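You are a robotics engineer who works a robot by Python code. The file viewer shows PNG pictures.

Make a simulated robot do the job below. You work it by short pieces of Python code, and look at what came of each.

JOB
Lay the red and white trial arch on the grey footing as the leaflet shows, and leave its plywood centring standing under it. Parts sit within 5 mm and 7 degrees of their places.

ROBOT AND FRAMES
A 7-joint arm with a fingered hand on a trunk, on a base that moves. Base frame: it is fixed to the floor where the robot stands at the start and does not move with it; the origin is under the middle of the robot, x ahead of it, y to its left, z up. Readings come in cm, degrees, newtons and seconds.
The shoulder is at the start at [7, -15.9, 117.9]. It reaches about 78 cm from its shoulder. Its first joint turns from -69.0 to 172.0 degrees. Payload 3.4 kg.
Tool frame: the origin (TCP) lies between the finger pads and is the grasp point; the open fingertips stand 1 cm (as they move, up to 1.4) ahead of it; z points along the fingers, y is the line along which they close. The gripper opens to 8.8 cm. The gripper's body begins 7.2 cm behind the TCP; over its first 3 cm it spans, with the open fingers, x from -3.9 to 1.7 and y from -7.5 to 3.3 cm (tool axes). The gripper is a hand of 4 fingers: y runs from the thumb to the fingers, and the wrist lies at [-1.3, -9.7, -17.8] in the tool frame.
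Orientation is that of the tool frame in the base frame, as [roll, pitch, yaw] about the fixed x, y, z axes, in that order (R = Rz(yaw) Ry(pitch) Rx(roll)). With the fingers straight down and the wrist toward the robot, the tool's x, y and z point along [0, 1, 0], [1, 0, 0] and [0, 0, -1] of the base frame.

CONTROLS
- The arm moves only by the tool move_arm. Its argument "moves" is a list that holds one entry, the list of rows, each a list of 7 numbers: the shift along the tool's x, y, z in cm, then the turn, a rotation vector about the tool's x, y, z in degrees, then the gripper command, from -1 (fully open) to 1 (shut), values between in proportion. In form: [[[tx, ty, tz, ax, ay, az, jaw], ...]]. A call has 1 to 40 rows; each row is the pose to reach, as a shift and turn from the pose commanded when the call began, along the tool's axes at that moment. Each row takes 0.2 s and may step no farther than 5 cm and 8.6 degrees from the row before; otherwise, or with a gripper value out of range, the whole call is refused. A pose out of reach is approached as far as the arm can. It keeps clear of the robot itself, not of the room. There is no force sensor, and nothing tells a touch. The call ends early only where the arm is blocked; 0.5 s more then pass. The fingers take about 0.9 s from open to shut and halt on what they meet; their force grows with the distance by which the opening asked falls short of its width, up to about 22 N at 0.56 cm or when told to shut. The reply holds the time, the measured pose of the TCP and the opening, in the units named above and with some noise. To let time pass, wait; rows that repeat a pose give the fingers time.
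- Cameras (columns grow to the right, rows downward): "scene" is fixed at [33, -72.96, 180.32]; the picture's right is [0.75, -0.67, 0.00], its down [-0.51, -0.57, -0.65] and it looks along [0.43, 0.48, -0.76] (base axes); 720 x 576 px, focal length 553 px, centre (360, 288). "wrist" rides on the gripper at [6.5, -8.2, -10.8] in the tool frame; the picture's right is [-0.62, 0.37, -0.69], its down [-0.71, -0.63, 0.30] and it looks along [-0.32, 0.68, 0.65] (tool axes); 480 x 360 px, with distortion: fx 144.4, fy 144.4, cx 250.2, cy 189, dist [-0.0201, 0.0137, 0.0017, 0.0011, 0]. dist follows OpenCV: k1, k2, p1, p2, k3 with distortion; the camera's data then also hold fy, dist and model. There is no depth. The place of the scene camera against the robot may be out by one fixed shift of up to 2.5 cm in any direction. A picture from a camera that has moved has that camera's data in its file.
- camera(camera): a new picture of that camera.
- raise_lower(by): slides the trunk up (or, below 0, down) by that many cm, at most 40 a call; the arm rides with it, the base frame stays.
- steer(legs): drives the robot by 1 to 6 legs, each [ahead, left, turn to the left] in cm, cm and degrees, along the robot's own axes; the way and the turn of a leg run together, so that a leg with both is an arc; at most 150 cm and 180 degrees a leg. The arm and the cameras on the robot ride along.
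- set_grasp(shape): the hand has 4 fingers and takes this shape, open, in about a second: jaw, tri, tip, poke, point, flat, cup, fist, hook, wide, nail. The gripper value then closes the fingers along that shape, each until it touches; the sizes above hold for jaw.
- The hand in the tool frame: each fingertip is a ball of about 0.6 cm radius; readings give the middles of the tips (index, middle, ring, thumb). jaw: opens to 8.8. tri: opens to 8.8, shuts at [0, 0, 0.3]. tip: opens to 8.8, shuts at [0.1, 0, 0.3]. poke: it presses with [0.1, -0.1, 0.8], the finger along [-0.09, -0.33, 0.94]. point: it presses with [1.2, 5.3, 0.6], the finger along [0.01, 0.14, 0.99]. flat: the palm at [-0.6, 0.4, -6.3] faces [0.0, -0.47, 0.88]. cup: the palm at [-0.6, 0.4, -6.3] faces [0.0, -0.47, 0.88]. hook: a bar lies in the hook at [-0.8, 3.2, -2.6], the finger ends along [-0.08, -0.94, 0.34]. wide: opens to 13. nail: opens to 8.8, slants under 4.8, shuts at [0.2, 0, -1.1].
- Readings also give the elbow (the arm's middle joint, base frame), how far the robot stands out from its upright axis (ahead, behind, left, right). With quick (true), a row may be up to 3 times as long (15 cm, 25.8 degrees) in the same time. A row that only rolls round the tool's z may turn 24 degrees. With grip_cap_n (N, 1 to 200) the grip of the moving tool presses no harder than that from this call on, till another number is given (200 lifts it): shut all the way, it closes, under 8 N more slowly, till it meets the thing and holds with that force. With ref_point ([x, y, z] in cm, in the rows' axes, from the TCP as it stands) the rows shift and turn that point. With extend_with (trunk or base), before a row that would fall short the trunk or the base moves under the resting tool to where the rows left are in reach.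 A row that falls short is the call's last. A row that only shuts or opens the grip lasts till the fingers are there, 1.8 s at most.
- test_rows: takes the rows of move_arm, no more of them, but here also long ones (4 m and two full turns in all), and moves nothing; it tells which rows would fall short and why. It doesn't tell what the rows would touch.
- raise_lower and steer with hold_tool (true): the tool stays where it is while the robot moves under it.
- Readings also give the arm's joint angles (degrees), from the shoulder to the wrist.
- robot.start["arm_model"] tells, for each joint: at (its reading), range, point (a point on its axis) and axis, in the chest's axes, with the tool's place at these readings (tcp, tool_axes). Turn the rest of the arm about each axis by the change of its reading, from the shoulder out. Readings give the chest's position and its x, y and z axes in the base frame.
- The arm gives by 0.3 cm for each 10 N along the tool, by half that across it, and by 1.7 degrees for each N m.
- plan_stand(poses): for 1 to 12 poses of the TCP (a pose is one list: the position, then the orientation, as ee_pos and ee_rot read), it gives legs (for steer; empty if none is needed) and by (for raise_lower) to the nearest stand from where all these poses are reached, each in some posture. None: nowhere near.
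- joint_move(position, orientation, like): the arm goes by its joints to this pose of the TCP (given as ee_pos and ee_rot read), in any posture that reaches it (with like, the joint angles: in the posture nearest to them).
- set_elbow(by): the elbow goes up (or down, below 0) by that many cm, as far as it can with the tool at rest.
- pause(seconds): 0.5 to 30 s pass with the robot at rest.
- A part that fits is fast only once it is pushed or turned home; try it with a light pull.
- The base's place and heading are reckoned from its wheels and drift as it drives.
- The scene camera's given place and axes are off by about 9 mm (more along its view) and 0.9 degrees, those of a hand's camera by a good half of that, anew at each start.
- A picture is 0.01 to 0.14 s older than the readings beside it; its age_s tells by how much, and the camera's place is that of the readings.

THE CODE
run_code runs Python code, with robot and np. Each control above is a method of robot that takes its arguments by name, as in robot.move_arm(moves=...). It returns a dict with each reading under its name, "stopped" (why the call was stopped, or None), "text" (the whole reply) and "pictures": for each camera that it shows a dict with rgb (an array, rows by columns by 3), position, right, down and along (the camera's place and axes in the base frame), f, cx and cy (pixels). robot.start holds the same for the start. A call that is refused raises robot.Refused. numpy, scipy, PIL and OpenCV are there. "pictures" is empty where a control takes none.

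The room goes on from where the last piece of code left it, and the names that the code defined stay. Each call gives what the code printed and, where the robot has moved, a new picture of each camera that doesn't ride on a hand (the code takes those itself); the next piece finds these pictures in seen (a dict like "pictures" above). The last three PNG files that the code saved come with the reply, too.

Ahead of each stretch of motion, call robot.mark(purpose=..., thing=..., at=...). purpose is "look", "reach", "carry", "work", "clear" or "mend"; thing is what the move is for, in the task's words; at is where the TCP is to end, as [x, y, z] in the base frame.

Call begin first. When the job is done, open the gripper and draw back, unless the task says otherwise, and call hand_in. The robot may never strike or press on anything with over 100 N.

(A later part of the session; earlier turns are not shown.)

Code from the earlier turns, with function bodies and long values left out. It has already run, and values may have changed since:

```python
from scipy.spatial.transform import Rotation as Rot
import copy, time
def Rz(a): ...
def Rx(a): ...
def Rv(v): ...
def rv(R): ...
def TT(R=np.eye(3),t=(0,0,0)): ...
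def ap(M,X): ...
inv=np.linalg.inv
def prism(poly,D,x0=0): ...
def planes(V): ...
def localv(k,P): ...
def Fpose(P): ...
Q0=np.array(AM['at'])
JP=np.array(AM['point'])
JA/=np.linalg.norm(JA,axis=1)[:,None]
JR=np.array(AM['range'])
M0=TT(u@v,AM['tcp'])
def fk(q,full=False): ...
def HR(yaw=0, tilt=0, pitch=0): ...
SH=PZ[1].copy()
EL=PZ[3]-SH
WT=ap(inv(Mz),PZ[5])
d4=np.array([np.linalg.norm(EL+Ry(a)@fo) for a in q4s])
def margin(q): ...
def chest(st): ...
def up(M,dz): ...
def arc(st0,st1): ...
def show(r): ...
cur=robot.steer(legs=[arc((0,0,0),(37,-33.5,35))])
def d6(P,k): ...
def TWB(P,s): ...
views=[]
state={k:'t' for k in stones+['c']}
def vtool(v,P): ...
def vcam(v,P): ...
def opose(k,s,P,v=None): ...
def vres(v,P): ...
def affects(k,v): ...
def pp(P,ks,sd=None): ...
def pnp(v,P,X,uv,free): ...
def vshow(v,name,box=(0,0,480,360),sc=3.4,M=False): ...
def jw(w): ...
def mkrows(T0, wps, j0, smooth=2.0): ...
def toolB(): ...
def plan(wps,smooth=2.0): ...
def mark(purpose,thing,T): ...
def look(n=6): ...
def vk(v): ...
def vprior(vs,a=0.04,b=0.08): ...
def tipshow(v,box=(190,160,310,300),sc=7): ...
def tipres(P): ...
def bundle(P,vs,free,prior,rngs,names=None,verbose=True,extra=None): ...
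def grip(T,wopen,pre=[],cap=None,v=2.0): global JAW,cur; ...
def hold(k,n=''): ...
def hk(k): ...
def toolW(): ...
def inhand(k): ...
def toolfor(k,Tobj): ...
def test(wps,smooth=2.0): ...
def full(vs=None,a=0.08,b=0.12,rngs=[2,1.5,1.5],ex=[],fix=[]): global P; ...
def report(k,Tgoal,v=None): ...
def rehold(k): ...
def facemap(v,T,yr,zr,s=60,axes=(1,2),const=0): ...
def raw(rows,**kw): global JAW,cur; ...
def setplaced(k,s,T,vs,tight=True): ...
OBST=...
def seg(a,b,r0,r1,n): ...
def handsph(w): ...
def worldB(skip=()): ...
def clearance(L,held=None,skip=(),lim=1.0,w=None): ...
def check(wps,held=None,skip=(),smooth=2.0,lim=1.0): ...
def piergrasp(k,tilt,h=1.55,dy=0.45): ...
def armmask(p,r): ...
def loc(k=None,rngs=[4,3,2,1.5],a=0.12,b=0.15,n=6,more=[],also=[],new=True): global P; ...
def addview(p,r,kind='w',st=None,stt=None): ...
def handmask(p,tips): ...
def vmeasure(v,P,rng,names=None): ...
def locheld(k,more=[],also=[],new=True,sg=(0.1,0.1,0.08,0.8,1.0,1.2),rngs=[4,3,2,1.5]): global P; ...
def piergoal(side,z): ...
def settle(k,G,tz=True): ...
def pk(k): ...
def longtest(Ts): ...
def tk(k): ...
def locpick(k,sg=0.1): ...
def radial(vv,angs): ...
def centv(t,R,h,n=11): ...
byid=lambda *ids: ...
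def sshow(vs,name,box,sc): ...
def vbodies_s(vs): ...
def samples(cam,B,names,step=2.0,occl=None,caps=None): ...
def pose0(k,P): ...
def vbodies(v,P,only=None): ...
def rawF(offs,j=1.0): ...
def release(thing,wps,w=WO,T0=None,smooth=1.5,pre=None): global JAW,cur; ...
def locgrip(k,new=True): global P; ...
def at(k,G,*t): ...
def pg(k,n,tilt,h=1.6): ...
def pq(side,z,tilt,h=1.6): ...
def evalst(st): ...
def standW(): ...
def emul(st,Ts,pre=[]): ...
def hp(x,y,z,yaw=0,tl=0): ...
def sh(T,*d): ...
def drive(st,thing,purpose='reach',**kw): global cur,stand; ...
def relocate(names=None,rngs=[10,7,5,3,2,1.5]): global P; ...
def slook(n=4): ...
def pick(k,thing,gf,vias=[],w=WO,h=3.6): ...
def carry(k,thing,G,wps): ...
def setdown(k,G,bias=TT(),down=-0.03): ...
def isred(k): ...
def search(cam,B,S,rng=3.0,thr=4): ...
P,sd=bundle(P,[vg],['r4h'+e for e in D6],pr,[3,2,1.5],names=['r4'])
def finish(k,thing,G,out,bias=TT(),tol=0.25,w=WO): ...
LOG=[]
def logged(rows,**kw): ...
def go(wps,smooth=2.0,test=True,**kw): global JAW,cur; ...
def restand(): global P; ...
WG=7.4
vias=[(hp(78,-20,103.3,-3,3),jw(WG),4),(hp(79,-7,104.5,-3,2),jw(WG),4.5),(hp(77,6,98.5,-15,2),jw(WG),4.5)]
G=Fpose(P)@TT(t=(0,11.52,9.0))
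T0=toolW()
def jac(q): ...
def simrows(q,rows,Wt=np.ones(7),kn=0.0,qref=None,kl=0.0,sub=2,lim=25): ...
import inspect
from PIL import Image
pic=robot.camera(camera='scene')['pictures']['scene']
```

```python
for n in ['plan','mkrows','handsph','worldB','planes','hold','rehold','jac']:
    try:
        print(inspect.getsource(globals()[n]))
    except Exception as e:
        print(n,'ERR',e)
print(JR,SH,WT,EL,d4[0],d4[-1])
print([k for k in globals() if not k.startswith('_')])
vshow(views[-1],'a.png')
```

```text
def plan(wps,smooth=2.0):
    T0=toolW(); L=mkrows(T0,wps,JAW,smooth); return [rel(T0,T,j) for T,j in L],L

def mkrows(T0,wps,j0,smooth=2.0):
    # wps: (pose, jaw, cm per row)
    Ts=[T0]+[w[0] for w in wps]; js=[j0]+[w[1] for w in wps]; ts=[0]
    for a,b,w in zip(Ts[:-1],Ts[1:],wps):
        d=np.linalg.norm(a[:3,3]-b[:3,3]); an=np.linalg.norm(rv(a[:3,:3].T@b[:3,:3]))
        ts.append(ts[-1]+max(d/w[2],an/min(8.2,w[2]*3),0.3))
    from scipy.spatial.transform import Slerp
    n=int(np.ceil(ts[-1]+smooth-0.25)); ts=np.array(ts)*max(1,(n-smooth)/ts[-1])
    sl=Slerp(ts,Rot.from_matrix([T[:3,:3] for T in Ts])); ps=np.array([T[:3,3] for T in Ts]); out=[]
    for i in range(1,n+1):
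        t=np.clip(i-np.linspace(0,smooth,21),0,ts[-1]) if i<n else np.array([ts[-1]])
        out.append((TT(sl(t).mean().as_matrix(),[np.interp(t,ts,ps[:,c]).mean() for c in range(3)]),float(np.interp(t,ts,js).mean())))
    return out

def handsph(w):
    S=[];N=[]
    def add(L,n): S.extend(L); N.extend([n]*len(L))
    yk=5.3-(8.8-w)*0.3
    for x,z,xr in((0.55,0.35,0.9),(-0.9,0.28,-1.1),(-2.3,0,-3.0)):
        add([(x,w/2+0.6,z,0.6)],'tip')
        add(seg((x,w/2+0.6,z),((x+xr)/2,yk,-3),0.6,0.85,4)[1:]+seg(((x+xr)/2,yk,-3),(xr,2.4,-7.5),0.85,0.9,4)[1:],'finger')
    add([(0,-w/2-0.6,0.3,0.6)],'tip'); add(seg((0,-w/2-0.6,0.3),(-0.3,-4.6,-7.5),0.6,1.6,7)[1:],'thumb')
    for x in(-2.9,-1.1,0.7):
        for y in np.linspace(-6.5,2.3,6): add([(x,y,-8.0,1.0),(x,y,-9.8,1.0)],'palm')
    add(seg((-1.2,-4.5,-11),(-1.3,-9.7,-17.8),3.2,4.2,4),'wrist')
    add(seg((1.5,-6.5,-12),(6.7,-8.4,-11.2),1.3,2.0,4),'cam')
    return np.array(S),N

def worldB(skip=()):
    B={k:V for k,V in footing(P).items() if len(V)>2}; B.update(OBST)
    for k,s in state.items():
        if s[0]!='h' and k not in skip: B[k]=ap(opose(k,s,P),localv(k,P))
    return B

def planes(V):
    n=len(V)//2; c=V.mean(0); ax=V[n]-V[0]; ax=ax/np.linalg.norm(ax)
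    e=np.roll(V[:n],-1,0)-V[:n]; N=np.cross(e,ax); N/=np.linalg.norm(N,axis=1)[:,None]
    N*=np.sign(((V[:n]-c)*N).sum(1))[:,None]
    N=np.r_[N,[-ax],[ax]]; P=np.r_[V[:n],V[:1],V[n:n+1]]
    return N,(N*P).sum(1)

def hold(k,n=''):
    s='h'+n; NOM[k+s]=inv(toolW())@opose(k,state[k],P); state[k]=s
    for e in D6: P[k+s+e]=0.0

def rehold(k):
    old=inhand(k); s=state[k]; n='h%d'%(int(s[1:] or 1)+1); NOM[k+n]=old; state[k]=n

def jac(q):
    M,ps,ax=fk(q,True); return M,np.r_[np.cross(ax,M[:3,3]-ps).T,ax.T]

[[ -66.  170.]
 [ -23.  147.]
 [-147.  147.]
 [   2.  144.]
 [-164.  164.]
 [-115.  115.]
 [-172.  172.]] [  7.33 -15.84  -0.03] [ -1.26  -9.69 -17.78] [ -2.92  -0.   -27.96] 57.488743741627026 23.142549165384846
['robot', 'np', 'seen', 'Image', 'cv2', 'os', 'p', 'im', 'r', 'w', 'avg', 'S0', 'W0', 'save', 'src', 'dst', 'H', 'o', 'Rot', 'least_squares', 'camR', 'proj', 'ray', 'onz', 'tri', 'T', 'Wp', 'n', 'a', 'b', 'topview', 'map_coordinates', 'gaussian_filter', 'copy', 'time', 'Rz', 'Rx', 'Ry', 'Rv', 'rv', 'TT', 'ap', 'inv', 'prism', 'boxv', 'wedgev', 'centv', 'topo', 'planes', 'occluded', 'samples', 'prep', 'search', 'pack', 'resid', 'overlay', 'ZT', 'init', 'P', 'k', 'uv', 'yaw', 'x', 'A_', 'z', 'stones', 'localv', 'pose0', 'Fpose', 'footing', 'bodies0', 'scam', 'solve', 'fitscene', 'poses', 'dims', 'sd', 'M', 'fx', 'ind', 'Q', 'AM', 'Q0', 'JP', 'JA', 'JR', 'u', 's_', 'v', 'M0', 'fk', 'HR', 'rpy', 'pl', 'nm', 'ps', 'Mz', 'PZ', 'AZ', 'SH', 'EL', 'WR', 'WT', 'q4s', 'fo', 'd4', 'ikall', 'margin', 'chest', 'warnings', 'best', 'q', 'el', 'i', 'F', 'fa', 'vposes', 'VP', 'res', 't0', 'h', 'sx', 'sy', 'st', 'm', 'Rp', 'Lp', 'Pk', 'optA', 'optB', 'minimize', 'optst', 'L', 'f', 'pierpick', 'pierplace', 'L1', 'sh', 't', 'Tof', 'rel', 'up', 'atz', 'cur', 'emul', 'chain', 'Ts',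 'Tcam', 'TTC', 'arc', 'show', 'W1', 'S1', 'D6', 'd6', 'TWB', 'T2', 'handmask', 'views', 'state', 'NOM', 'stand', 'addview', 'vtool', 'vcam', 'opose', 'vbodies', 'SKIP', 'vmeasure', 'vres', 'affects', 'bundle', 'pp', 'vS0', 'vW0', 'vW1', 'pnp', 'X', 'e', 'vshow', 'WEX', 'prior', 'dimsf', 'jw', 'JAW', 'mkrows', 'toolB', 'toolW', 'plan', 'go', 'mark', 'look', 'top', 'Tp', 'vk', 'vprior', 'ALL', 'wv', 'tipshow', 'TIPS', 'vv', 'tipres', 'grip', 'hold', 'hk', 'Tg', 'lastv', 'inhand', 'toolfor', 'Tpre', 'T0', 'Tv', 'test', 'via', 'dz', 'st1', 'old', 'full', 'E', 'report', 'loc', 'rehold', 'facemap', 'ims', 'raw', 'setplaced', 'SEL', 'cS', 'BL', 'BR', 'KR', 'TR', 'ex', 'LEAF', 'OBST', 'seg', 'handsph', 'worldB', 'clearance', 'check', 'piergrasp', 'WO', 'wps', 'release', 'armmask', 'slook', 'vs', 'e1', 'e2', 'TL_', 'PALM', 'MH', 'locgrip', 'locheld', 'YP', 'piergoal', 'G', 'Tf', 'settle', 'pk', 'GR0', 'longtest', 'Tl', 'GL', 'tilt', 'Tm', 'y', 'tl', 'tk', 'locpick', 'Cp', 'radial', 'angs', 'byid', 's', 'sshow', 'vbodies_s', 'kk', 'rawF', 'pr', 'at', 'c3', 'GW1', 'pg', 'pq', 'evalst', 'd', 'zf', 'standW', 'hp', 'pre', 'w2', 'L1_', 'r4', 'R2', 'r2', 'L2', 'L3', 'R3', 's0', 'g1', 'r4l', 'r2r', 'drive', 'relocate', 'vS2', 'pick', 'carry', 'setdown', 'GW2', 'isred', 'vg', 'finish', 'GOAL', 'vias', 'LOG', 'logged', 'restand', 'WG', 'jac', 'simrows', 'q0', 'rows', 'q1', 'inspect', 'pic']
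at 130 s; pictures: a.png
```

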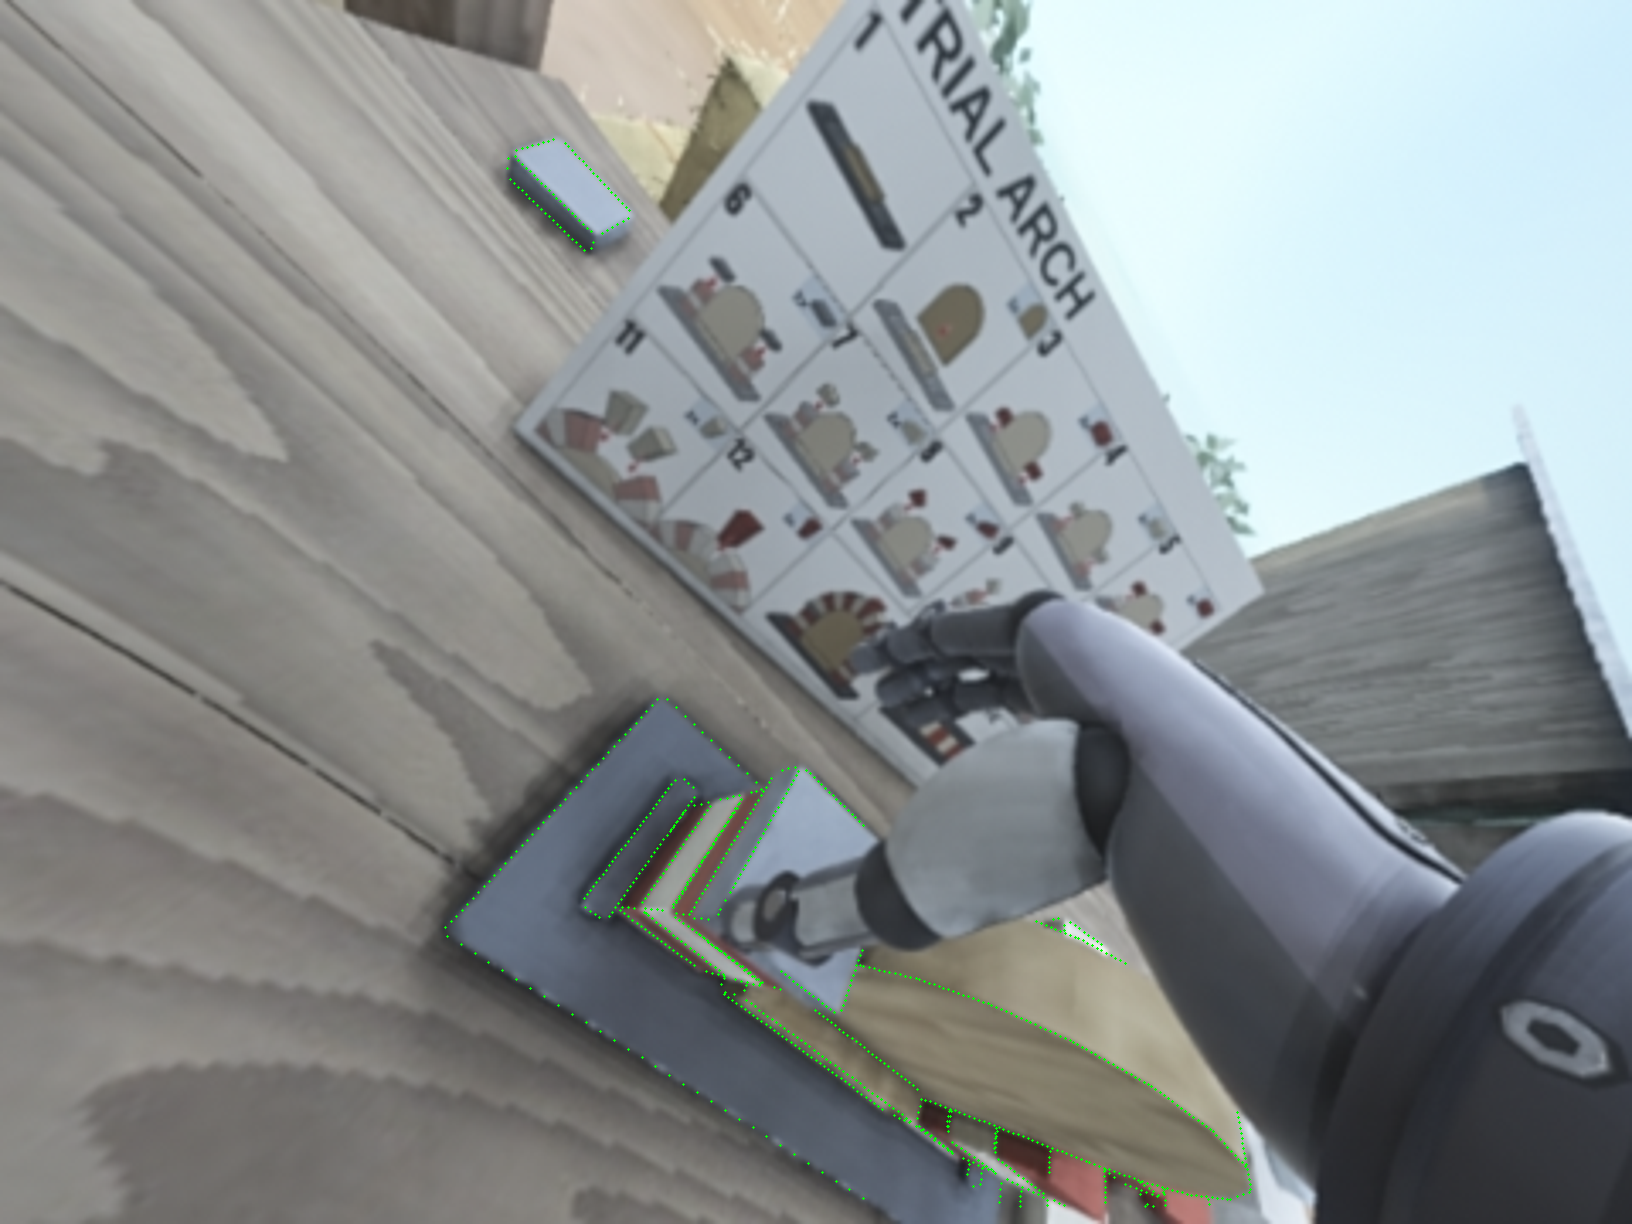

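```python
print({k:round(float(v),3) for k,v in P.items() if k.startswith('v.')}, {k:np.round(V,1).tolist() for k,V in OBST.items()})
AL=180/11
def wgoal(k,flip=False,key=False,r=None):
    r=r or (8.5+(3.6 if key else 2.75))
    return Fpose(P)@TT(t=(0,0,10.8))@TT(Rz(180 if flip else 0))@TT(Rx(-AL*k))@TT(t=(0,-r,0))
TIPC=np.array([[0.5,0,0.3],[-0.9,0,0.28],[-2.3,0,0],[0,0,0.28]])
def wloc(k,phi,flip=False,verbose=False):
    V=localv(k,P); n=len(V)//2; N,d=planes(V); R=HR(180,-phi) if flip else HR(0,phi)
    pts=V[:n,1:]; x,y=pts[:,0],pts[:,1]; cr=x*np.roll(y,-1)-np.roll(x,-1)*y; c=np.array([((x+np.roll(x,-1))*cr).sum(),((y+np.roll(y,-1))*cr).sum()])/(3*cr.sum())
    bestv=None
    for dy in np.arange(-2,1.6,0.05):
        for h in np.arange(1,3.2,0.05):
            X=TIPC@R.T+[0,dy,h]; m=-(X@N[:n].T-d[:n]); mb=X[:,2].min()
            s=min(m.min(),mb-0.2)-0.12*np.linalg.norm(X[3,1:]-c)-0.12*np.linalg.norm(X[:3,1:].mean(0)-c)
            if bestv is None or s>bestv[0]: bestv=(s,dy,h,m.min(1),X[:,1:])
    if verbose: print(k,phi,flip,'dy,h',round(bestv[1],2),round(bestv[2],2),'margins',bestv[3],'tips',bestv[4].round(2).tolist(),'c',c)
    return TT(R,(0,bestv[1],bestv[2]))
for phi in(0,10,20,30,42,50): wloc('a1',phi,False,True)
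for phi in(0,10,15,25): wloc('a1',phi,True,True)
for phi in(25,35,45): wloc('key',phi,False,True)
```

```text
{'v.D': 5.489, 'v.L': 5.484, 'v.t': 2.398, 'v.al': 16.405} {'leaf': [[95.7, -19.3, 80.0], [114.3, -18.4, 80.0], [110.9, -18.0, 105.7], [93.4, 22.3, 80.0], [112.1, 23.2, 80.0], [108.6, 23.6, 105.7]], 'postR': [[54.0, -84.5, 0.0], [54.0, -73.5, 0.0], [54.0, -73.5, 220.0], [54.0, -84.5, 220.0], [66.0, -84.5, 0.0], [66.0, -73.5, 0.0], [66.0, -73.5, 220.0], [66.0, -84.5, 220.0]], 'postL': [[60.0, 47.5, 0.0], [60.0, 58.5, 0.0], [60.0, 58.5, 220.0], [60.0, 47.5, 220.0], [72.0, 47.5, 0.0], [72.0, 58.5, 0.0], [72.0, 58.5, 220.0], [72.0, 47.5, 220.0]], 'postR2': [[110.0, -86.5, 0.0], [110.0, -75.5, 0.0], [110.0, -75.5, 220.0], [110.0, -86.5, 220.0], [122.0, -86.5, 0.0], [122.0, -75.5, 0.0], [122.0, -75.5, 220.0], [122.0, -86.5, 220.0]], 'postL2': [[114.0, 44.5, 0.0], [114.0, 55.5, 0.0], [114.0, 55.5, 220.0], [114.0, 44.5, 220.0], [126.0, 44.5, 0.0], [126.0, 55.5, 0.0], [126.0, 55.5, 220.0], [126.0, 44.5, 220.0]], 'table': [[55.8, -72.3, 76.0], [62.2, 49.5, 76.0], [62.2, 49.5, 80.0], [55.8, -72.3, 80.0], [117.8, -75.5, 76.0], [124.2, 46.3, 76.0], [124.2, 46.3, 80.0], [117.8, -75.5, 80.0]]}
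a1 0 False dy,h 1.1 1.8 margins [1.26 1.52 1.27 1.38] tips [[1.6, 1.5], [0.2, 1.52], [-1.2, 1.8], [1.1, 1.52]] c [0.01 1.61]
a1 10 False dy,h 0.9 1.8 margins [1.21 1.37 1.16 1.42] tips [[1.44, 1.59], [0.06, 1.37], [-1.37, 1.4], [0.95, 1.52]] c [0.01 1.61]
a1 20 False dy,h 0.6 2.0 margins [1.   1.43 1.   1.28] tips [[1.17, 1.89], [-0.15, 1.43], [-1.56, 1.21], [0.7, 1.74]] c [0.01 1.61]
a1 30 False dy,h 0.25 2.2 margins [0.81 1.51 0.84 1.16] tips [[0.83, 2.19], [-0.39, 1.51], [-1.74, 1.05], [0.39, 1.96]] c [0.01 1.61]
a1 42 False dy,h 0.05 2.35 margins [0.61 1.54 0.81 1.03] tips [[0.62, 2.46], [-0.43, 1.54], [-1.66, 0.81], [0.24, 2.14]] c [0.01 1.61]
a1 50 False dy,h -0.1 2.45 margins [0.49 1.58 0.69 0.94] tips [[0.45, 2.64], [-0.46, 1.58], [-1.58, 0.69], [0.11, 2.27]] c [0.01 1.61]
a1 0 True dy,h -0.85 1.65 margins [1.19 1.37 1.16 1.37] tips [[-1.35, 1.35], [0.05, 1.37], [1.45, 1.65], [-0.85, 1.37]] c [0.01 1.61]
a1 10 True dy,h -1.15 1.55 margins [0.97 1.43 0.96 1.27] tips [[-1.59, 1.17], [-0.22, 1.43], [1.12, 1.95], [-1.1, 1.27]] c [0.01 1.61]
a1 15 True dy,h -0.95 1.45 margins [1.03 1.41 0.83 1.18] tips [[-1.36, 1.03], [-0.01, 1.41], [1.27, 2.05], [-0.88, 1.18]] c [0.01 1.61]
a1 25 True dy,h -0.85 1.3 margins [0.82 1.43 0.62 1.05] tips [[-1.18, 0.82], [0.08, 1.43], [1.23, 2.27], [-0.73, 1.05]] c [0.01 1.61]
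key 25 False dy,h -0.15 2.3 margins [1.12 1.67 1.17 1.44] tips [[0.43, 2.24], [-0.85, 1.67], [-2.23, 1.33], [-0.03, 2.05]] c [-0.11  1.75]
key 35 False dy,h -0.35 2.45 margins [0.94 1.7  1.13 1.31] tips [[0.23, 2.49], [-0.93, 1.7], [-2.23, 1.13], [-0.19, 2.22]] c [-0.11  1.75]
key 45 False dy,h -0.25 2.55 margins [0.72 1.72 0.92 1.15] tips [[0.32, 2.69], [-0.69, 1.72], [-1.88, 0.92], [-0.05, 2.35]] c [-0.11  1.75]
at 130 s; pictures: none, as the robot has not moved
```

```python
from scipy.spatial.transform import Slerp
def bRv(a,th):
    K=np.array([[0,-a[2],a[1]],[a[2],0,-a[0]],[-a[1],a[0],0]]); return np.eye(3)+np.sin(th)[:,None,None]*K+(1-np.cos(th))[:,None,None]*(K@K)
def bfk(q):
    N=len(q); R=np.tile(np.eye(3),(N,1,1)); t=np.zeros((N,3)); ps=[];ax=[]
    for i in range(7):
        ps.append(R@JP[i]+t); ax.append(R@JA[i]); Ri=bRv(JA[i],np.radians(q[:,i]-Q0[i]))
        t=t+np.einsum('nij,nj->ni',R,JP[i]-Ri@JP[i]); R=R@Ri
    return R@M0[:3,:3],R@M0[:3,3]+t,np.stack(ps,1),np.stack(ax,1)
def bsim(q,Cs,Ts,kl=0.0,lim=20,its=2):
    # q (N,7), Cs (N,4,4) chest poses, Ts world poses -> joints, elbow, wrist, err
    q=q.copy(); Ci=np.linalg.inv(Cs); Q=[];E=[];W=[];ER=[]
    for T in Ts:
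        Tc=Ci@T
        for it in range(its+1):
            R,p,ps,ax=bfk(q); e=np.c_[Tc[:,:3,3]-p,Rot.from_matrix(Tc[:,:3,:3]@R.transpose(0,2,1)).as_rotvec()*20]
            if it==its: break
            J=np.concatenate([np.cross(ax,p[:,None]-ps),ax*20],2).transpose(0,2,1)
            Jp=J.transpose(0,2,1)@np.linalg.inv(J@J.transpose(0,2,1)+0.3*np.eye(6))
            dq=np.einsum('nij,nj->ni',Jp,e)
            if kl and it==0:
                z=kl*(np.clip(lim-(q-JR[:,0]),0,None)-np.clip(lim-(JR[:,1]-q),0,None))/lim
                dq+=z-np.einsum('nij,nj->ni',Jp@J,z)
            q=np.clip(q+np.clip(np.degrees(dq),-25,25),JR[:,0],JR[:,1])
        Q.append(q.copy()); ER.append(np.linalg.norm(e,axis=1))
        E.append(np.einsum('nij,nj->ni',Cs[:,:3,:3],ps[:,3])+Cs[:,:3,3]); W.append(np.einsum('nij,nj->ni',Cs[:,:3,:3],p+R@WT)+Cs[:,:3,3])
    return np.array(Q),np.array(E),np.array(W),np.array(ER)
def dense(Ts,d=4,a=8):
    out=[]
    for A,B in zip(Ts[:-1],Ts[1:]):
        D=rv(A[:3,:3].T@B[:3,:3]); n=int(np.ceil(max(np.linalg.norm(A[:3,3]-B[:3,3])/d,np.linalg.norm(D)/a,1e-6)))
        out+=[TT(A[:3,:3]@Rv(D*i/n),A[:3,3]+(B[:3,3]-A[:3,3])*i/n) for i in range(1,n+1)]
    return out
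def armclear(Cs,E,W,obs):
    S=np.einsum('nij,j->ni',Cs[:,:3,:3],SH)+Cs[:,:3,3]; out=np.full(E.shape[:2],99.)
    pts=[(S+(E-S)*t,6.5) for t in(0.4,0.7,1)]+[(E+(W-E)*t,5) for t in(0.2,0.4,0.6,0.8,1)]
    for V in obs:
        N,d=planes(V)
        for X,r in pts: out=np.minimum(out,np.linalg.norm(np.clip(X@N.T-d,0,None),axis=-1)-r)
    return out
ARCH=ap(Fpose(P),prism([(-14.5,0),(14.5,0),(14.5,17),(6,26.5),(-6,26.5),(-14.5,17)],6))
q,ps_,ax_=fk(np.array(cur['joint angles']),True); print(ps_, ap(chest(standW()),ps_[3]),cur['elbow'])
# stand 3
Tg=piergrasp('g2',2,1.35,0.55); s0=standW(); q0=np.array(cur['joint angles'])
res=[]
for x in(34,37,40,43):
  for y in(10,14,18):
    for h in(35,45,55,65,75):
      for z in(115.7,110):
        st=(x,y,h,z); C=chest(st); Ta=C@inv(chest(s0))@toolW()
        Ts=dense([Ta,up(Tg,7),Tg]); Q_,E_,W_,ER_=bsim(q0[None],C[None],Ts)
        leg=np.abs(ap(inv(TT(Rz(h),(x,y,0))),np.array([64,41,0.]))[:2]); lc=np.linalg.norm(np.clip(leg-[18,18],0,None))-8-3.5
        res.append((round(min(margin(Q_[:,0]).min(),Q_[:,0,3].min()-15),1),st,round(ER_.max(),2),round(armclear(C[None],E_,W_,[OBST['leaf'],OBST['postL'],OBST['table'],ARCH]).min(),1),round(lc,1),Ta[:3,3].round(0),Q_[-1,0].round(0)))
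for r in sorted(res,key=lambda r:-r[0]):
    if r[2]<0.5 and r[4]>3: print(r)
```

```text
oat64(0.0), np.float64(1.6), np.float64(4.7), array([93., 33., 97.]), array([  76.,   61.,   79.,   66., -125.,  -44.,   72.]))
(np.float64(22.5), (40, 14, 55, 115.7), np.float64(0.01), np.float64(2.3), np.float64(6.4), array([90., 33., 97.]), array([  74.,   56.,   80.,   53., -117.,  -41.,   62.]))
(np.float64(22.5), (43, 14, 35, 115.7), np.float64(0.01), np.float64(0.6), np.float64(3.2), array([97., 14., 97.]), array([  75.,   26.,   83.,   42., -121.,  -45.,   59.]))
(np.float64(22.4), (43, 14, 35, 110), np.float64(0.01), np.float64(-4.9), np.float64(3.2), array([97., 14., 91.]), array([  80.,   31.,   85.,   52., -121.,  -52.,   59.]))
(np.float64(22.3), (40, 10, 45, 110), np.float64(0.03), np.float64(-4.9), np.float64(9.4), array([93., 20., 91.]), array([  80.,   33.,   86.,   37., -115.,  -49.,   51.]))
(np.float64(21.9), (40, 10, 65, 115.7), np.float64(0.01), np.float64(2.3), np.float64(8.7), array([86., 37., 97.]), array([  74.,   64.,   78.,   53., -115.,  -39.,   64.]))
(np.float64(21.9), (43, 10, 65, 110), np.float64(0.0), np.float64(1.0), np.float64(7.5), array([89., 37., 91.]), array([  81.,   73.,   80.,   72., -122.,  -51.,   70.]))
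(np.float64(21.8), (40, 10, 65, 110), np.float64(0.0), np.float64(-0.4), np.float64(8.7), array([86., 37., 91.]), array([  80.,   69.,   81.,   60., -116.,  -48.,   62.]))
(np.float64(21.8), (40, 18, 55, 115.7), np.float64(0.0), np.float64(2.4), np.float64(3.1), array([90., 37., 97.]), array([  75.,   64.,   78.,   61., -118.,  -39.,   63.]))
(np.float64(21.8), (43, 10, 35, 110), np.float64(0.03), np.float64(-4.9), np.float64(5.5), array([97., 10., 91.]), array([  80.,   20.,   86.,   37., -119.,  -51.,   54.]))
(np.float64(21.7), (37, 10, 65, 110), np.float64(0.01), np.float64(-0.7), np.float64(10.0), array([83., 37., 91.]), array([  78.,   63.,   83.,   45., -109.,  -45.,   50.]))
(np.float64(21.1), (43, 10, 65, 115.7), np.float64(0.0), np.float64(1.6), np.float64(7.5), array([89., 37., 97.]), array([  75.,   69.,   77.,   65., -123.,  -43.,   75.]))
(np.float64(21.0), (37, 14, 65, 115.7), np.float64(0.01), np.float64(3.1), np.float64(6.4), array([83., 41., 97.]), array([  72.,   65.,   77.,   45., -104.,  -35.,   52.]))
(np.float64(21.0), (37, 14, 65, 110), np.float64(0.01), np.float64(1.8), np.float64(6.4), array([83., 41., 91.]), array([  79.,   71.,   81.,   54., -109.,  -43.,   52.]))
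(np.float64(21.0), (40, 14, 65, 110), np.float64(0.0), np.float64(1.8), np.float64(5.1), array([86., 41., 91.]), array([  81.,   77.,   79.,   67., -117.,  -46.,   62.]))
(np.float64(20.7), (40, 18, 35, 115.7), np.float64(0.02), np.float64(0.9), np.float64(3.4), array([94., 18., 97.]), array([  74.,   28.,   85.,   36., -115.,  -41.,   48.]))
(np.float64(20.3), (34, 18, 65, 110), np.float64(0.01), np.float64(3.4), np.float64(4.0), array([80., 45., 91.]), array([ 78.,  71.,  81.,  44., -99., -40.,  38.]))
(np.float64(20.3), (40, 14, 65, 115.7), np.float64(0.0), np.float64(2.4), np.float64(5.1), array([86., 41., 97.]), array([  75.,   71.,   75.,   60., -116.,  -38.,   66.]))
(np.float64(20.2), (43, 14, 65, 115.7), np.float64(0.0), np.float64(1.8), np.float64(3.8), array([89., 41., 97.]), array([  76.,   76.,   74.,   72., -125.,  -41.,   76.]))
(np.float64(20.1), (34, 18, 55, 110), np.float64(0.03), np.float64(-0.1), np.float64(6.5), array([84., 37., 91.]), array([  77.,   54.,   86.,   35., -101.,  -42.,   35.]))
(np.float64(20.1), (43, 14, 65, 110), np.float64(0.0), np.float64(1.2), np.float64(3.8), array([89., 41., 91.]), array([  82.,   81.,   79.,   78., -123.,  -50.,   70.]))
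(np.float64(20.0), (34, 14, 65, 110), np.float64(0.03), np.float64(1.7), np.float64(7.6), array([80., 41., 91.]), array([ 76.,  63.,  84.,  35., -99., -41.,  36.]))
(np.float64(19.7), (37, 14, 55, 115.7), np.float64(0.02), np.float64(3.1), np.float64(8.1), array([87., 33., 97.]), array([  72.,   48.,   83.,   35., -106.,  -38.,   46.]))
(np.float64(19.1), (37, 10, 75, 115.7), np.float64(0.01), np.float64(3.2), np.float64(7.4), array([78., 45., 97.]), array([ 71.,  71.,  74.,  42., -97., -33.,  51.]))
(np.float64(19.0), (37, 10, 75, 110), np.float64(0.01), np.float64(2.6), np.float64(7.4), array([78., 45., 91.]), array([  79.,   78.,   78.,   51., -105.,  -42.,   52.]))
(np.float64(18.9), (40, 10, 75, 115.7), np.float64(0.01), np.float64(2.5), np.float64(6.7), array([81., 45., 97.]), array([  75.,   78.,   71.,   58., -112.,  -35.,   67.]))
(np.float64(18.9), (40, 10, 75, 110), np.float64(0.0), np.float64(1.9), np.float64(6.7), array([81., 45., 91.]), array([  82.,   84.,   76.,   65., -115.,  -45.,   62.]))
(np.float64(18.8), (43, 10, 75, 115.7), np.float64(0.0), np.float64(1.9), np.float64(5.9), array([84., 45., 97.]), array([  77.,   83.,   70.,   70., -122.,  -39.,   77.]))
(np.float64(18.7), (37, 10, 65, 115.7), np.float64(0.02), np.float64(3.1), np.float64(10.0), array([83., 37., 97.]), array([  71.,   56.,   81.,   34., -102.,  -37.,   47.]))
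(np.float64(18.7), (43, 10, 75, 110), np.float64(0.0), np.float64(1.2), np.float64(5.9), array([84., 45., 91.]), array([  83.,   88.,   76.,   76., -121.,  -49.,   70.]))
(np.float64(18.5), (34, 14, 75, 110), np.float64(0.02), np.float64(3.5), np.float64(4.8), array([75., 49., 91.]), array([ 77.,  78.,  77.,  41., -92., -38.,  37.]))
(np.float64(18.4), (37, 14, 75, 115.7), np.float64(0.01), np.float64(3.3), np.float64(3.6), array([78., 49., 97.]), array([ 74.,  79.,  69.,  50., -99., -30.,  53.]))
(np.float64(18.3), (37, 14, 75, 110), np.float64(0.0), np.float64(2.7), np.float64(3.6), array([78., 49., 91.]), array([  82.,   86.,   75.,   58., -106.,  -40.,   52.]))
(np.float64(17.4), (37, 10, 55, 110), np.float64(0.04), np.float64(-4.5), np.float64(11.4), array([87., 29., 91.]), array([  78.,   44.,   87.,   32., -109.,  -46.,   44.]))
(np.float64(17.3), (34, 18, 65, 115.7), np.float64(0.03), np.float64(3.8), np.float64(4.0), array([80., 45., 97.]), array([ 69.,  63.,  80.,  32., -88., -32.,  32.]))
(np.float64(17.3), (40, 14, 35, 110), np.float64(0.04), np.float64(-4.9), np.float64(5.6), array([94., 14., 91.]), array([  79.,   23.,   87.,   32., -114.,  -48.,   46.]))
(np.float64(16.1), (37, 18, 45, 115.7), np.float64(0.03), np.float64(2.7), np.float64(5.9), array([90., 28., 97.]), array([  73.,   38.,   85.,   31., -106.,  -38.,   41.]))
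(np.float64(14.4), (34, 10, 75, 110), np.float64(0.04), np.float64(2.9), np.float64(8.4), array([75., 45., 91.]), array([ 74.,  68.,  82.,  29., -91., -40.,  34.]))
(np.float64(14.4), (37, 14, 45, 110), np.float64(0.05), np.float64(-4.9), np.float64(8.7), array([90., 24., 91.]), array([  79.,   34.,   88.,   29., -109.,  -45.,   40.]))
(np.float64(11.9), (34, 14, 75, 115.7), np.float64(0.05), np.float64(3.8), np.float64(4.8), array([75., 49., 97.]), array([ 65.,  68.,  75.,  27., -75., -30.,  28.]))
(np.float64(4.0), (40, 10, 45, 115.7), np.float64(0.09), np.float64(0.7), np.float64(9.4), array([93., 20., 97.]), array([  73.,   24.,   88.,   19., -110.,  -40.,   43.]))
(np.float64(3.3), (43, 10, 35, 115.7), np.float64(0.1), np.float64(0.4), np.float64(5.5), array([97., 10., 97.]), array([  74.,   10.,   87.,   18., -116.,  -42.,   47.]))
(np.float64(2.8), (37, 18, 35, 110), np.float64(0.11), np.float64(-4.6), np.float64(5.8), array([91., 18., 91.]), array([  79.,   20.,   91.,   18., -106.,  -44.,   30.]))
(np.float64(-1.7), (34, 14, 55, 110), np.float64(0.15), np.float64(-2.6), np.float64(9.8), array([84., 33., 91.]), array([ 77.,  39.,  91.,  13., -98., -43.,  24.]))
(np.float64(-2.1), (34, 18, 55, 115.7), np.float64(0.27), np.float64(3.7), np.float64(6.5), array([84., 37., 97.]), array([ 69.,  42.,  90.,  13., -90., -35.,  20.]))
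(np.float64(-2.5), (34, 14, 65, 115.7), np.float64(0.29), np.float64(3.7), np.float64(7.6), array([80., 41., 97.]), array([ 67.,  50.,  88.,  13., -84., -35.,  21.]))
(np.float64(-5.1), (34, 10, 65, 110), np.float64(0.24), np.float64(-0.9), np.float64(11.3), array([80., 37., 91.]), array([ 75.,  46.,  91.,  10., -94., -42.,  23.]))
at 130 s; pictures: none, as the robot has not moved
```

```python
_wl={}
def WL(k,phi,flip):
    key=(k=='key',phi,flip)
    if key not in _wl: _wl[key]=wloc('key' if k=='key' else 'a1',phi,flip)
    return _wl[key]
def op(name,k,phi,mode='n'):
    i=5 if name=='K' else int(name[1]); flip=mode in 'fp' and mode!='n'
    if name[0]=='L' and mode=='n': G=wgoal(10-i)
    else: G=wgoal(i,name[0]=='L',name=='K')
    l=WL(k,phi,mode=='f'); return dict(name=name,k=k,phi=phi,mode=mode,G=G,l=l,pick=pose0(k,P)@l,place=G@l)
def mid(A,B,t,z=None,rot=None):
    D=rv(A[:3,:3].T@B[:3,:3]); p=A[:3,3]+(B[:3,3]-A[:3,3])*t
    if z is not None: p[2]=z
    return TT(A[:3,:3]@Rv(D*t) if rot is None else rot,p)
def oppath(o,prev):
    A=up(o['pick'],6); B=up(o['place'],3); Ts=[]
    left=lambda T:T[1,3]>-12
    fl=o['mode']=='f'
    s=up(prev,4); Ts.append(s)
    if left(prev): Ts.append(TT(mid(s,A,0.3,rot=HR(55,0) if fl else None)[:3,:3],(76,-12,max(106,s[2,3]+2))))
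    if fl: Ts.append(mid(s,A,0.65,z=98,rot=HR(110 if left(prev) else 90,0)))
    Ts+=[A,o['pick']]; ip=len(Ts); Ts.append(A)
    if fl: Ts.append(mid(A,B,0.35,z=98,rot=HR(110,0)))
    if left(B): Ts.append(TT(mid(A,B,0.7,rot=HR(55,0) if fl else None)[:3,:3],(76,-12,max(107,B[2,3]+3))))
    Ts+=[B,o['place']]
    return Ts
GG2=Fpose(P)@TT(t=(0,-11.52,9.0)); g2l=TT(HR(0,2),(0,0.55,1.35))
def seqpath(ops):
    prev=GG2@g2l; D=[];lab=[]
    for o in ops:
        d=dense([prev]+oppath(o,prev)); D+=d; lab+=[o['name']]*len(d); prev=o['place']
    return D,np.array(lab)
st3=(39,15,58,115.7); C3=chest(st3); Ta=C3@inv(chest(s0))@toolW()
Tret=hp(90,35,105,25,2)
Q_,E_,W_,ER_=bsim(q0[None],C3[None],dense([Ta,up(Tg,7),Tg,up(Tg,5),Tret])); q3=Q_[-1,0]; print(Ta[:3,3],np.c_[Q_[:,0],E_[:,0],W_[:,0],armclear(C3[None],E_,W_,[OBST['leaf']])].round(0)[::2])
def evalseq(ops,sts,kl=0.0,top=12,q_=None):
    Cs=np.array([chest(s) for s in sts]); N=len(sts)
    # arm goes from its posture after the drive to the impost's place
    Mc=inv(C3)@Tret; Tend=up(GG2@g2l,10); q=np.tile(q3,(N,1))
    A=Cs@Mc
    for t in np.linspace(0.1,1,10):
        Tt=np.array([mid(a,Tend,t) for a in A]); q=bsim(q,Cs,[Tt],kl)[0][-1]
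    D,lab=seqpath(ops); D=dense([Tend,GG2@g2l])+D; lab=np.r_[['g']*(len(D)-len(lab)),lab]
    Q_,E_,W_,ER_=bsim(q,Cs,D,kl); m=np.minimum(margin(Q_),Q_[...,3]-12); m=np.where(ER_>0.3,-10*ER_,m)
    cl=armclear(Cs,E_,W_,[OBST['postR'],OBST['table'],ARCH,OBST['leaf']]); sc=np.minimum(m,3*cl)
    names=['g']+[o['name'] for o in ops]
    for i in np.argsort(-sc.min(0))[:top]:
        print(sts[i],' '.join('%s:%d/%d'%(n,m[lab==n,i].min(),cl[lab==n,i].min()) for n in names))
    return Q_,E_,W_,m,cl,lab
ops=[op('R0','a4',5),op('L0','a1',10,'f'),op('R1','b2',15),op('L1','b3',10,'f'),op('R2','a3',20),op('L2','a2',10,'f'),op('R3','b1',25),op('L3','b4',35),op('R4','a6',30),op('L4','a5',35),op('K','key',30)]
sts=[]
for h in(0,15,30,45,60):
    for sx in(34,38,42,46):
        for sy in(-40,-34,-28,-22,-16):
            for z in(108,112,115.7,119):
                b=np.array([sx,sy])-(Rz(h)@(SH+[-0.3,0,0]))[:2]; sts.append((round(float(b[0]),1),round(float(b[1]),1),h,z))
t0=time.time(); out=evalseq(ops,sts); print(time.time()-t0,len(out[0]))
```

```text
[88.23 36.36 97.12] [[  91.   90.   85.  122. -126.  -66.   66.   81.    0.  115.   84.   29.  113.   21.]
 [  88.   85.   83.  106. -126.  -60.   65.   82.    2.  115.   91.   30.  111.   14.]
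 [  86.   78.   82.   87. -123.  -54.   63.   83.    6.  115.   97.   31.  108.    9.]
 [  83.   67.   81.   62. -115.  -48.   57.   84.   11.  113.  103.   32.  106.    5.]
 [  74.   61.   79.   53. -114.  -38.   60.   84.   13.  111.  103.   32.   99.    3.]
 [  80.   65.   80.   60. -115.  -45.   58.   84.   11.  113.  103.   32.  104.    4.]
 [  87.   77.   80.   84. -122.  -56.   65.   84.    6.  115.   98.   31.  109.    8.]
 [  93.   84.   83.  101. -123.  -66.   66.   83.    3.  116.   93.   30.  113.   14.]
 [  97.   88.   87.  115. -121.  -76.   67.   82.    1.  116.   87.   30.  118.   20.]
 [ 102.   89.   92.  125. -115.  -86.   68.   82.    0.  116.   82.   29.  123.   23.]]
(35.0, -12.2, 0, 112) g:7/4 R0:7/5 L0:5/5 R1:8/7 L1:-79/6 R2:8/7 L2:-7/5 R3:-79/8 L3:-79/0 R4:-40/9 L4:-70/10 K:-37/1
(35.0, -12.2, 0, 115.7) g:7/4 R0:7/5 L0:5/5 R1:8/7 L1:-90/6 R2:7/7 L2:0/5 R3:-44/8 L3:-84/0 R4:-47/9 L4:-83/9 K:-50/1
(31.1, -14.5, 15, 115.7) g:7/4 R0:7/5 L0:5/4 R1:8/7 L1:-94/6 R2:7/7 L2:6/5 R3:4/8 L3:-34/0 R4:-12/9 L4:-82/9 K:-46/1
(31.0, -12.2, 0, 108) g:16/4 R0:16/5 L0:3/5 R1:19/7 L1:-95/6 R2:15/7 L2:3/5 R3:-50/8 L3:-91/2 R4:-64/9 L4:-5/10 K:-65/1
(31.0, -12.2, 0, 112) g:16/4 R0:16/5 L0:9/5 R1:17/7 L1:-105/6 R2:17/7 L2:6/5 R3:-6/8 L3:-93/2 R4:-65/9 L4:-7/10 K:2/1
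(31.1, -14.5, 15, 119) g:7/4 R0:7/5 L0:5/4 R1:8/7 L1:-106/6 R2:6/7 L2:4/5 R3:4/8 L3:-47/0 R4:-12/9 L4:-79/9 K:-50/1
(27.1, -14.5, 15, 112) g:16/4 R0:16/5 L0:10/5 R1:18/7 L1:-109/6 R2:17/7 L2:5/5 R3:-15/8 L3:-86/0 R4:-8/9 L4:-42/9 K:2/1
(35.0, -12.2, 0, 119) g:7/4 R0:7/5 L0:5/5 R1:8/7 L1:-101/6 R2:6/7 L2:-29/6 R3:-30/8 L3:-114/0 R4:-53/8 L4:-82/9 K:-53/1
(35.1, -8.5, 15, 108) g:-12/3 R0:-7/5 L0:-21/2 R1:0/5 L1:-111/4 R2:2/7 L2:-7/5 R3:-9/8 L3:-68/2 R4:-41/6 L4:-115/7 K:-31/1
(35.1, -8.5, 15, 112) g:-13/3 R0:-13/5 L0:-9/3 R1:-8/6 L1:-117/5 R2:-6/7 L2:1/5 R3:-14/8 L3:-61/2 R4:-53/9 L4:-113/9 K:-55/1
(31.0, -12.2, 0, 115.7) g:16/4 R0:16/5 L0:14/6 R1:17/7 L1:-124/6 R2:16/7 L2:-10/6 R3:-26/9 L3:-105/2 R4:-73/8 L4:-11/9 K:1/1
(31.0, -12.2, 0, 119) g:16/4 R0:16/5 L0:14/6 R1:17/7 L1:-128/6 R2:15/7 L2:-11/6 R3:-18/8 L3:-112/2 R4:-79/8 L4:-14/9 K:-10/1
6.602360725402832 406
at 130 s; pictures: none, as the robot has not moved
```

```python
def yt(T):
    # yaw, tilt of a tool pose
    y=np.degrees(np.arctan2(T[1,1],T[0,1])); y=y if y>-90 else y+360
    Rr=Rz(-y)@T[:3,:3]; return y,np.degrees(np.arctan2(Rr[2,0],Rr[1,0]))
def bl(A,B,t,pos):
    a,b=np.array(yt(A)),np.array(yt(B)); return hp(*pos,*(a+(b-a)*t))
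def leg(A,B,zc=107,xc=76):
    # vias from A to B
    l=lambda T:T[1,3]>-12; a,b=A[:3,3],B[:3,3]
    if l(A)!=l(B):
        c=np.array([xc,-12,max(zc,(a if l(A) else b)[2]+2)]); d1,d2=np.linalg.norm(a-c),np.linalg.norm(b-c); t=d1/(d1+d2)
        return [bl(A,B,t/2,(a+c)/2+[0,0,2]),bl(A,B,t,c),bl(A,B,(1+t)/2,(b+c)/2+[0,0,2])]
    return [bl(A,B,t,a+(b-a)*t+[0,0,3*np.sin(np.pi*t)]) for t in(0.33,0.67)]
def oppath(o,prev):
    s=up(prev,4); A=up(o['pick'],6); B=up(o['place'],3)
    return [s]+leg(s,A)+[A,o['pick'],A]+leg(A,B)+[B,o['place']]
ops=[op('R0','a4',5),op('L0','a1',0,'p'),op('R1','b2',15),op('L1','b3',5,'p'),op('R2','a3',20),op('L2','a2',10,'p'),op('R3','b1',25),op('L3','b4',25,'p'),op('R4','a6',30),op('L4','a5',30,'p'),op('K','key',30)]
def grid(hs,sxs,sys_,zs):
    return [(round(float(b[0]),1),round(float(b[1]),1),h,z) for h in hs for sx in sxs for sy in sys_ for z in zs for b in [np.array([sx,sy])-(Rz(h)@(SH+[-0.3,0,0]))[:2]]]
sts=grid((-15,0,15,30,45,60),(38,42,46,50),(-34,-28,-22,-16,-10),(112,115.7,119))
out=evalseq(ops,sts); print(); out=evalseq(ops,sts,kl=0.15)
print()
ops=[op('R0','a4',5),op('L0','a1',10,'f'),op('R1','b2',15),op('L1','b3',10,'f'),op('R2','a3',20),op('L2','a2',10,'f'),op('R3','b1',25),op('L3','b4',35),op('R4','a6',30),op('L4','a5',35),op('K','key',30)]
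sts=grid((0,15,30,45,60),(34,38,42,46),(-40,-34,-28,-22,-16),(108,112,115.7,119))
out=evalseq(ops,sts,kl=0.15)
```

```text
(31.0, -6.2, 0, 115.7) g:15/4 R0:15/5 L0:0/0 R1:0/2 L1:10/2 R2:10/6 L2:13/4 R3:10/8 L3:-12/4 R4:13/9 L4:5/9 K:-11/1
(27.1, -8.5, 15, 112) g:16/4 R0:16/5 L0:-13/-1 R1:-16/1 L1:6/1 R2:5/5 L2:9/3 R3:7/7 L3:-4/4 R4:3/8 L4:3/9 K:-28/1
(31.0, -6.2, 0, 112) g:15/4 R0:15/5 L0:-10/-1 R1:-13/1 L1:7/2 R2:6/5 L2:14/4 R3:5/8 L3:-35/4 R4:11/9 L4:6/9 K:5/1
(39.0, -0.2, 0, 112) g:1/4 R0:1/5 L0:-20/-1 R1:0/1 L1:2/2 R2:0/6 L2:1/4 R3:2/8 L3:-7/4 R4:1/8 L4:-23/9 K:-39/1
(35.0, -6.2, 0, 112) g:6/4 R0:6/5 L0:-40/-1 R1:1/1 L1:8/1 R2:10/5 L2:5/4 R3:13/8 L3:13/4 R4:2/8 L4:-9/9 K:-32/1
(27.1, -14.5, 15, 112) g:16/4 R0:16/5 L0:-38/0 R1:-36/2 L1:4/1 R2:3/4 L2:10/3 R3:5/7 L3:4/4 R4:-14/8 L4:-11/9 K:-51/1
(31.0, -6.2, 0, 119) g:16/4 R0:16/5 L0:-7/0 R1:2/3 L1:15/3 R2:-20/7 L2:1/5 R3:-33/9 L3:-54/4 R4:-49/10 L4:-28/9 K:-49/1
(35.0, -6.2, 0, 115.7) g:6/4 R0:6/5 L0:-31/-1 R1:2/1 L1:6/2 R2:8/5 L2:4/4 R3:11/8 L3:11/4 R4:-11/8 L4:-21/9 K:-62/1
(27.1, -8.5, 15, 115.7) g:16/4 R0:16/5 L0:0/0 R1:-6/2 L1:8/2 R2:7/5 L2:11/3 R3:7/8 L3:-17/4 R4:0/8 L4:0/9 K:-63/1
(35.0, -12.2, 0, 119) g:7/4 R0:7/5 L0:-71/0 R1:7/3 L1:4/3 R2:10/7 L2:1/5 R3:11/8 L3:-5/4 R4:2/9 L4:-52/9 K:-59/1
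(27.1, -20.5, 15, 112) g:19/4 R0:19/5 L0:-78/0 R1:-63/3 L1:-7/1 R2:-12/4 L2:8/3 R3:5/7 L3:5/3 R4:-6/8 L4:-16/8 K:-55/1
(31.0, -12.2, 0, 119) g:16/4 R0:16/5 L0:-40/1 R1:-79/4 L1:12/3 R2:-41/7 L2:-16/5 R3:-24/9 L3:1/4 R4:-36/10 L4:-43/9 K:-48/1

(31.0, -12.2, 0, 115.7) g:16/4 R0:16/5 L0:-19/0 R1:-16/3 L1:12/3 R2:-30/6 L2:-16/4 R3:-30/8 L3:-4/4 R4:11/9 L4:1/9 K:1/1
(31.0, -6.2, 0, 112) g:15/4 R0:15/5 L0:0/0 R1:0/2 L1:12/3 R2:-10/7 L2:-20/4 R3:-32/8 L3:-37/4 R4:8/9 L4:6/9 K:5/1
(27.1, -14.5, 15, 115.7) g:16/4 R0:16/5 L0:-18/0 R1:-18/3 L1:10/2 R2:9/6 L2:11/4 R3:16/8 L3:-38/3 R4:11/9 L4:-8/9 K:-24/1
(39.0, -0.2, 0, 112) g:1/4 R0:1/5 L0:-20/-1 R1:0/2 L1:2/3 R2:0/6 L2:1/4 R3:2/8 L3:-8/4 R4:1/9 L4:-23/9 K:-39/1
(31.0, -6.2, 0, 115.7) g:15/4 R0:15/5 L0:2/0 R1:2/3 L1:14/3 R2:0/7 L2:2/5 R3:-45/9 L3:-24/4 R4:13/9 L4:5/9 K:2/1
(31.1, -8.5, 15, 112) g:6/4 R0:6/5 L0:-38/-1 R1:2/1 L1:8/2 R2:10/5 L2:5/4 R3:0/8 L3:-3/4 R4:-13/8 L4:-27/9 K:-71/1
(31.0, -12.2, 0, 119) g:16/4 R0:16/5 L0:-40/1 R1:0/4 L1:-5/3 R2:-41/7 L2:-32/5 R3:-77/9 L3:-46/4 R4:-68/9 L4:1/9 K:-12/1
(27.1, -14.5, 15, 119) g:16/4 R0:16/5 L0:-44/1 R1:-3/4 L1:13/3 R2:12/7 L2:11/4 R3:-10/8 L3:-70/0 R4:-78/9 L4:-31/9 K:-41/1
(27.1, -20.5, 15, 112) g:19/4 R0:19/5 L0:-78/1 R1:-72/4 L1:-7/1 R2:-13/5 L2:9/3 R3:10/7 L3:12/3 R4:7/8 L4:-24/8 K:-17/1
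(31.1, -14.5, 15, 119) g:7/4 R0:7/5 L0:-63/0 R1:8/3 L1:4/3 R2:10/7 L2:3/4 R3:-7/8 L3:-6/4 R4:-12/9 L4:-51/9 K:-87/1
(47.3, 1.1, -15, 112) g:-53/4 R0:-53/6 L0:-64/0 R1:-59/2 L1:-40/3 R2:-56/7 L2:-41/5 R3:-34/8 L3:-18/4 R4:-42/9 L4:-68/9 K:-88/1
(43.0, -0.2, 0, 112) g:-54/4 R0:-53/6 L0:-63/-2 R1:-58/1 L1:-40/2 R2:-50/5 L2:-38/4 R3:-27/7 L3:-15/4 R4:-40/8 L4:-63/9 K:-89/1

(31.1, -14.5, 15, 108) g:7/4 R0:7/5 L0:4/3 R1:10/6 L1:-71/6 R2:12/7 L2:7/5 R3:-18/8 L3:-11/2 R4:-66/8 L4:-71/9 K:-28/1
(35.0, -12.2, 0, 115.7) g:7/4 R0:7/5 L0:5/5 R1:8/7 L1:-87/6 R2:7/7 L2:-48/8 R3:-59/8 L3:-83/2 R4:-56/9 L4:-88/10 K:-51/1
(27.1, -20.5, 15, 115.7) g:19/4 R0:19/5 L0:15/5 R1:21/7 L1:-64/6 R2:19/7 L2:0/5 R3:2/8 L3:-94/1 R4:-78/5 L4:-38/8 K:-13/1
(31.0, -12.2, 0, 108) g:16/4 R0:16/5 L0:3/5 R1:19/7 L1:-96/6 R2:13/7 L2:2/5 R3:-53/8 L3:-76/2 R4:-54/9 L4:0/9 K:4/1
(31.0, -12.2, 0, 112) g:16/4 R0:16/5 L0:9/5 R1:17/7 L1:-105/6 R2:18/7 L2:5/5 R3:-21/8 L3:-83/2 R4:-59/8 L4:-11/10 K:2/1
(39.0, -12.2, 0, 108) g:-9/3 R0:-5/5 L0:0/5 R1:2/7 L1:-57/6 R2:3/7 L2:-66/2 R3:-85/5 L3:-51/2 R4:-37/9 L4:-106/9 K:-55/1
(27.1, -14.5, 15, 112) g:16/4 R0:16/5 L0:10/4 R1:18/7 L1:-108/6 R2:18/7 L2:6/5 R3:0/8 L3:-51/0 R4:-96/9 L4:-29/9 K:-4/1
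(35.1, -14.5, 15, 108) g:-9/3 R0:-5/5 L0:0/2 R1:2/5 L1:-62/4 R2:3/7 L2:3/5 R3:2/8 L3:-13/2 R4:-68/7 L4:-113/9 K:-53/1
(31.0, -12.2, 0, 115.7) g:16/4 R0:16/5 L0:14/5 R1:17/7 L1:-123/6 R2:16/7 L2:-19/6 R3:-10/8 L3:-91/2 R4:-65/8 L4:-18/10 K:0/1
(31.0, -12.2, 0, 119) g:16/4 R0:16/5 L0:14/5 R1:17/7 L1:-126/6 R2:15/7 L2:-5/5 R3:5/8 L3:-93/2 R4:-67/7 L4:-15/10 K:-7/1
(35.1, -8.5, 15, 108) g:-12/3 R0:-7/5 L0:-9/0 R1:0/3 L1:-111/3 R2:3/6 L2:-6/5 R3:-26/8 L3:-79/2 R4:-128/3 L4:-88/9 K:-44/1
(35.0, -12.2, 0, 119) g:7/4 R0:7/5 L0:6/4 R1:8/7 L1:-98/6 R2:6/7 L2:5/5 R3:4/8 L3:-134/1 R4:-72/9 L4:-89/10 K:-73/1
at 130 s; pictures: none, as the robot has not moved
```

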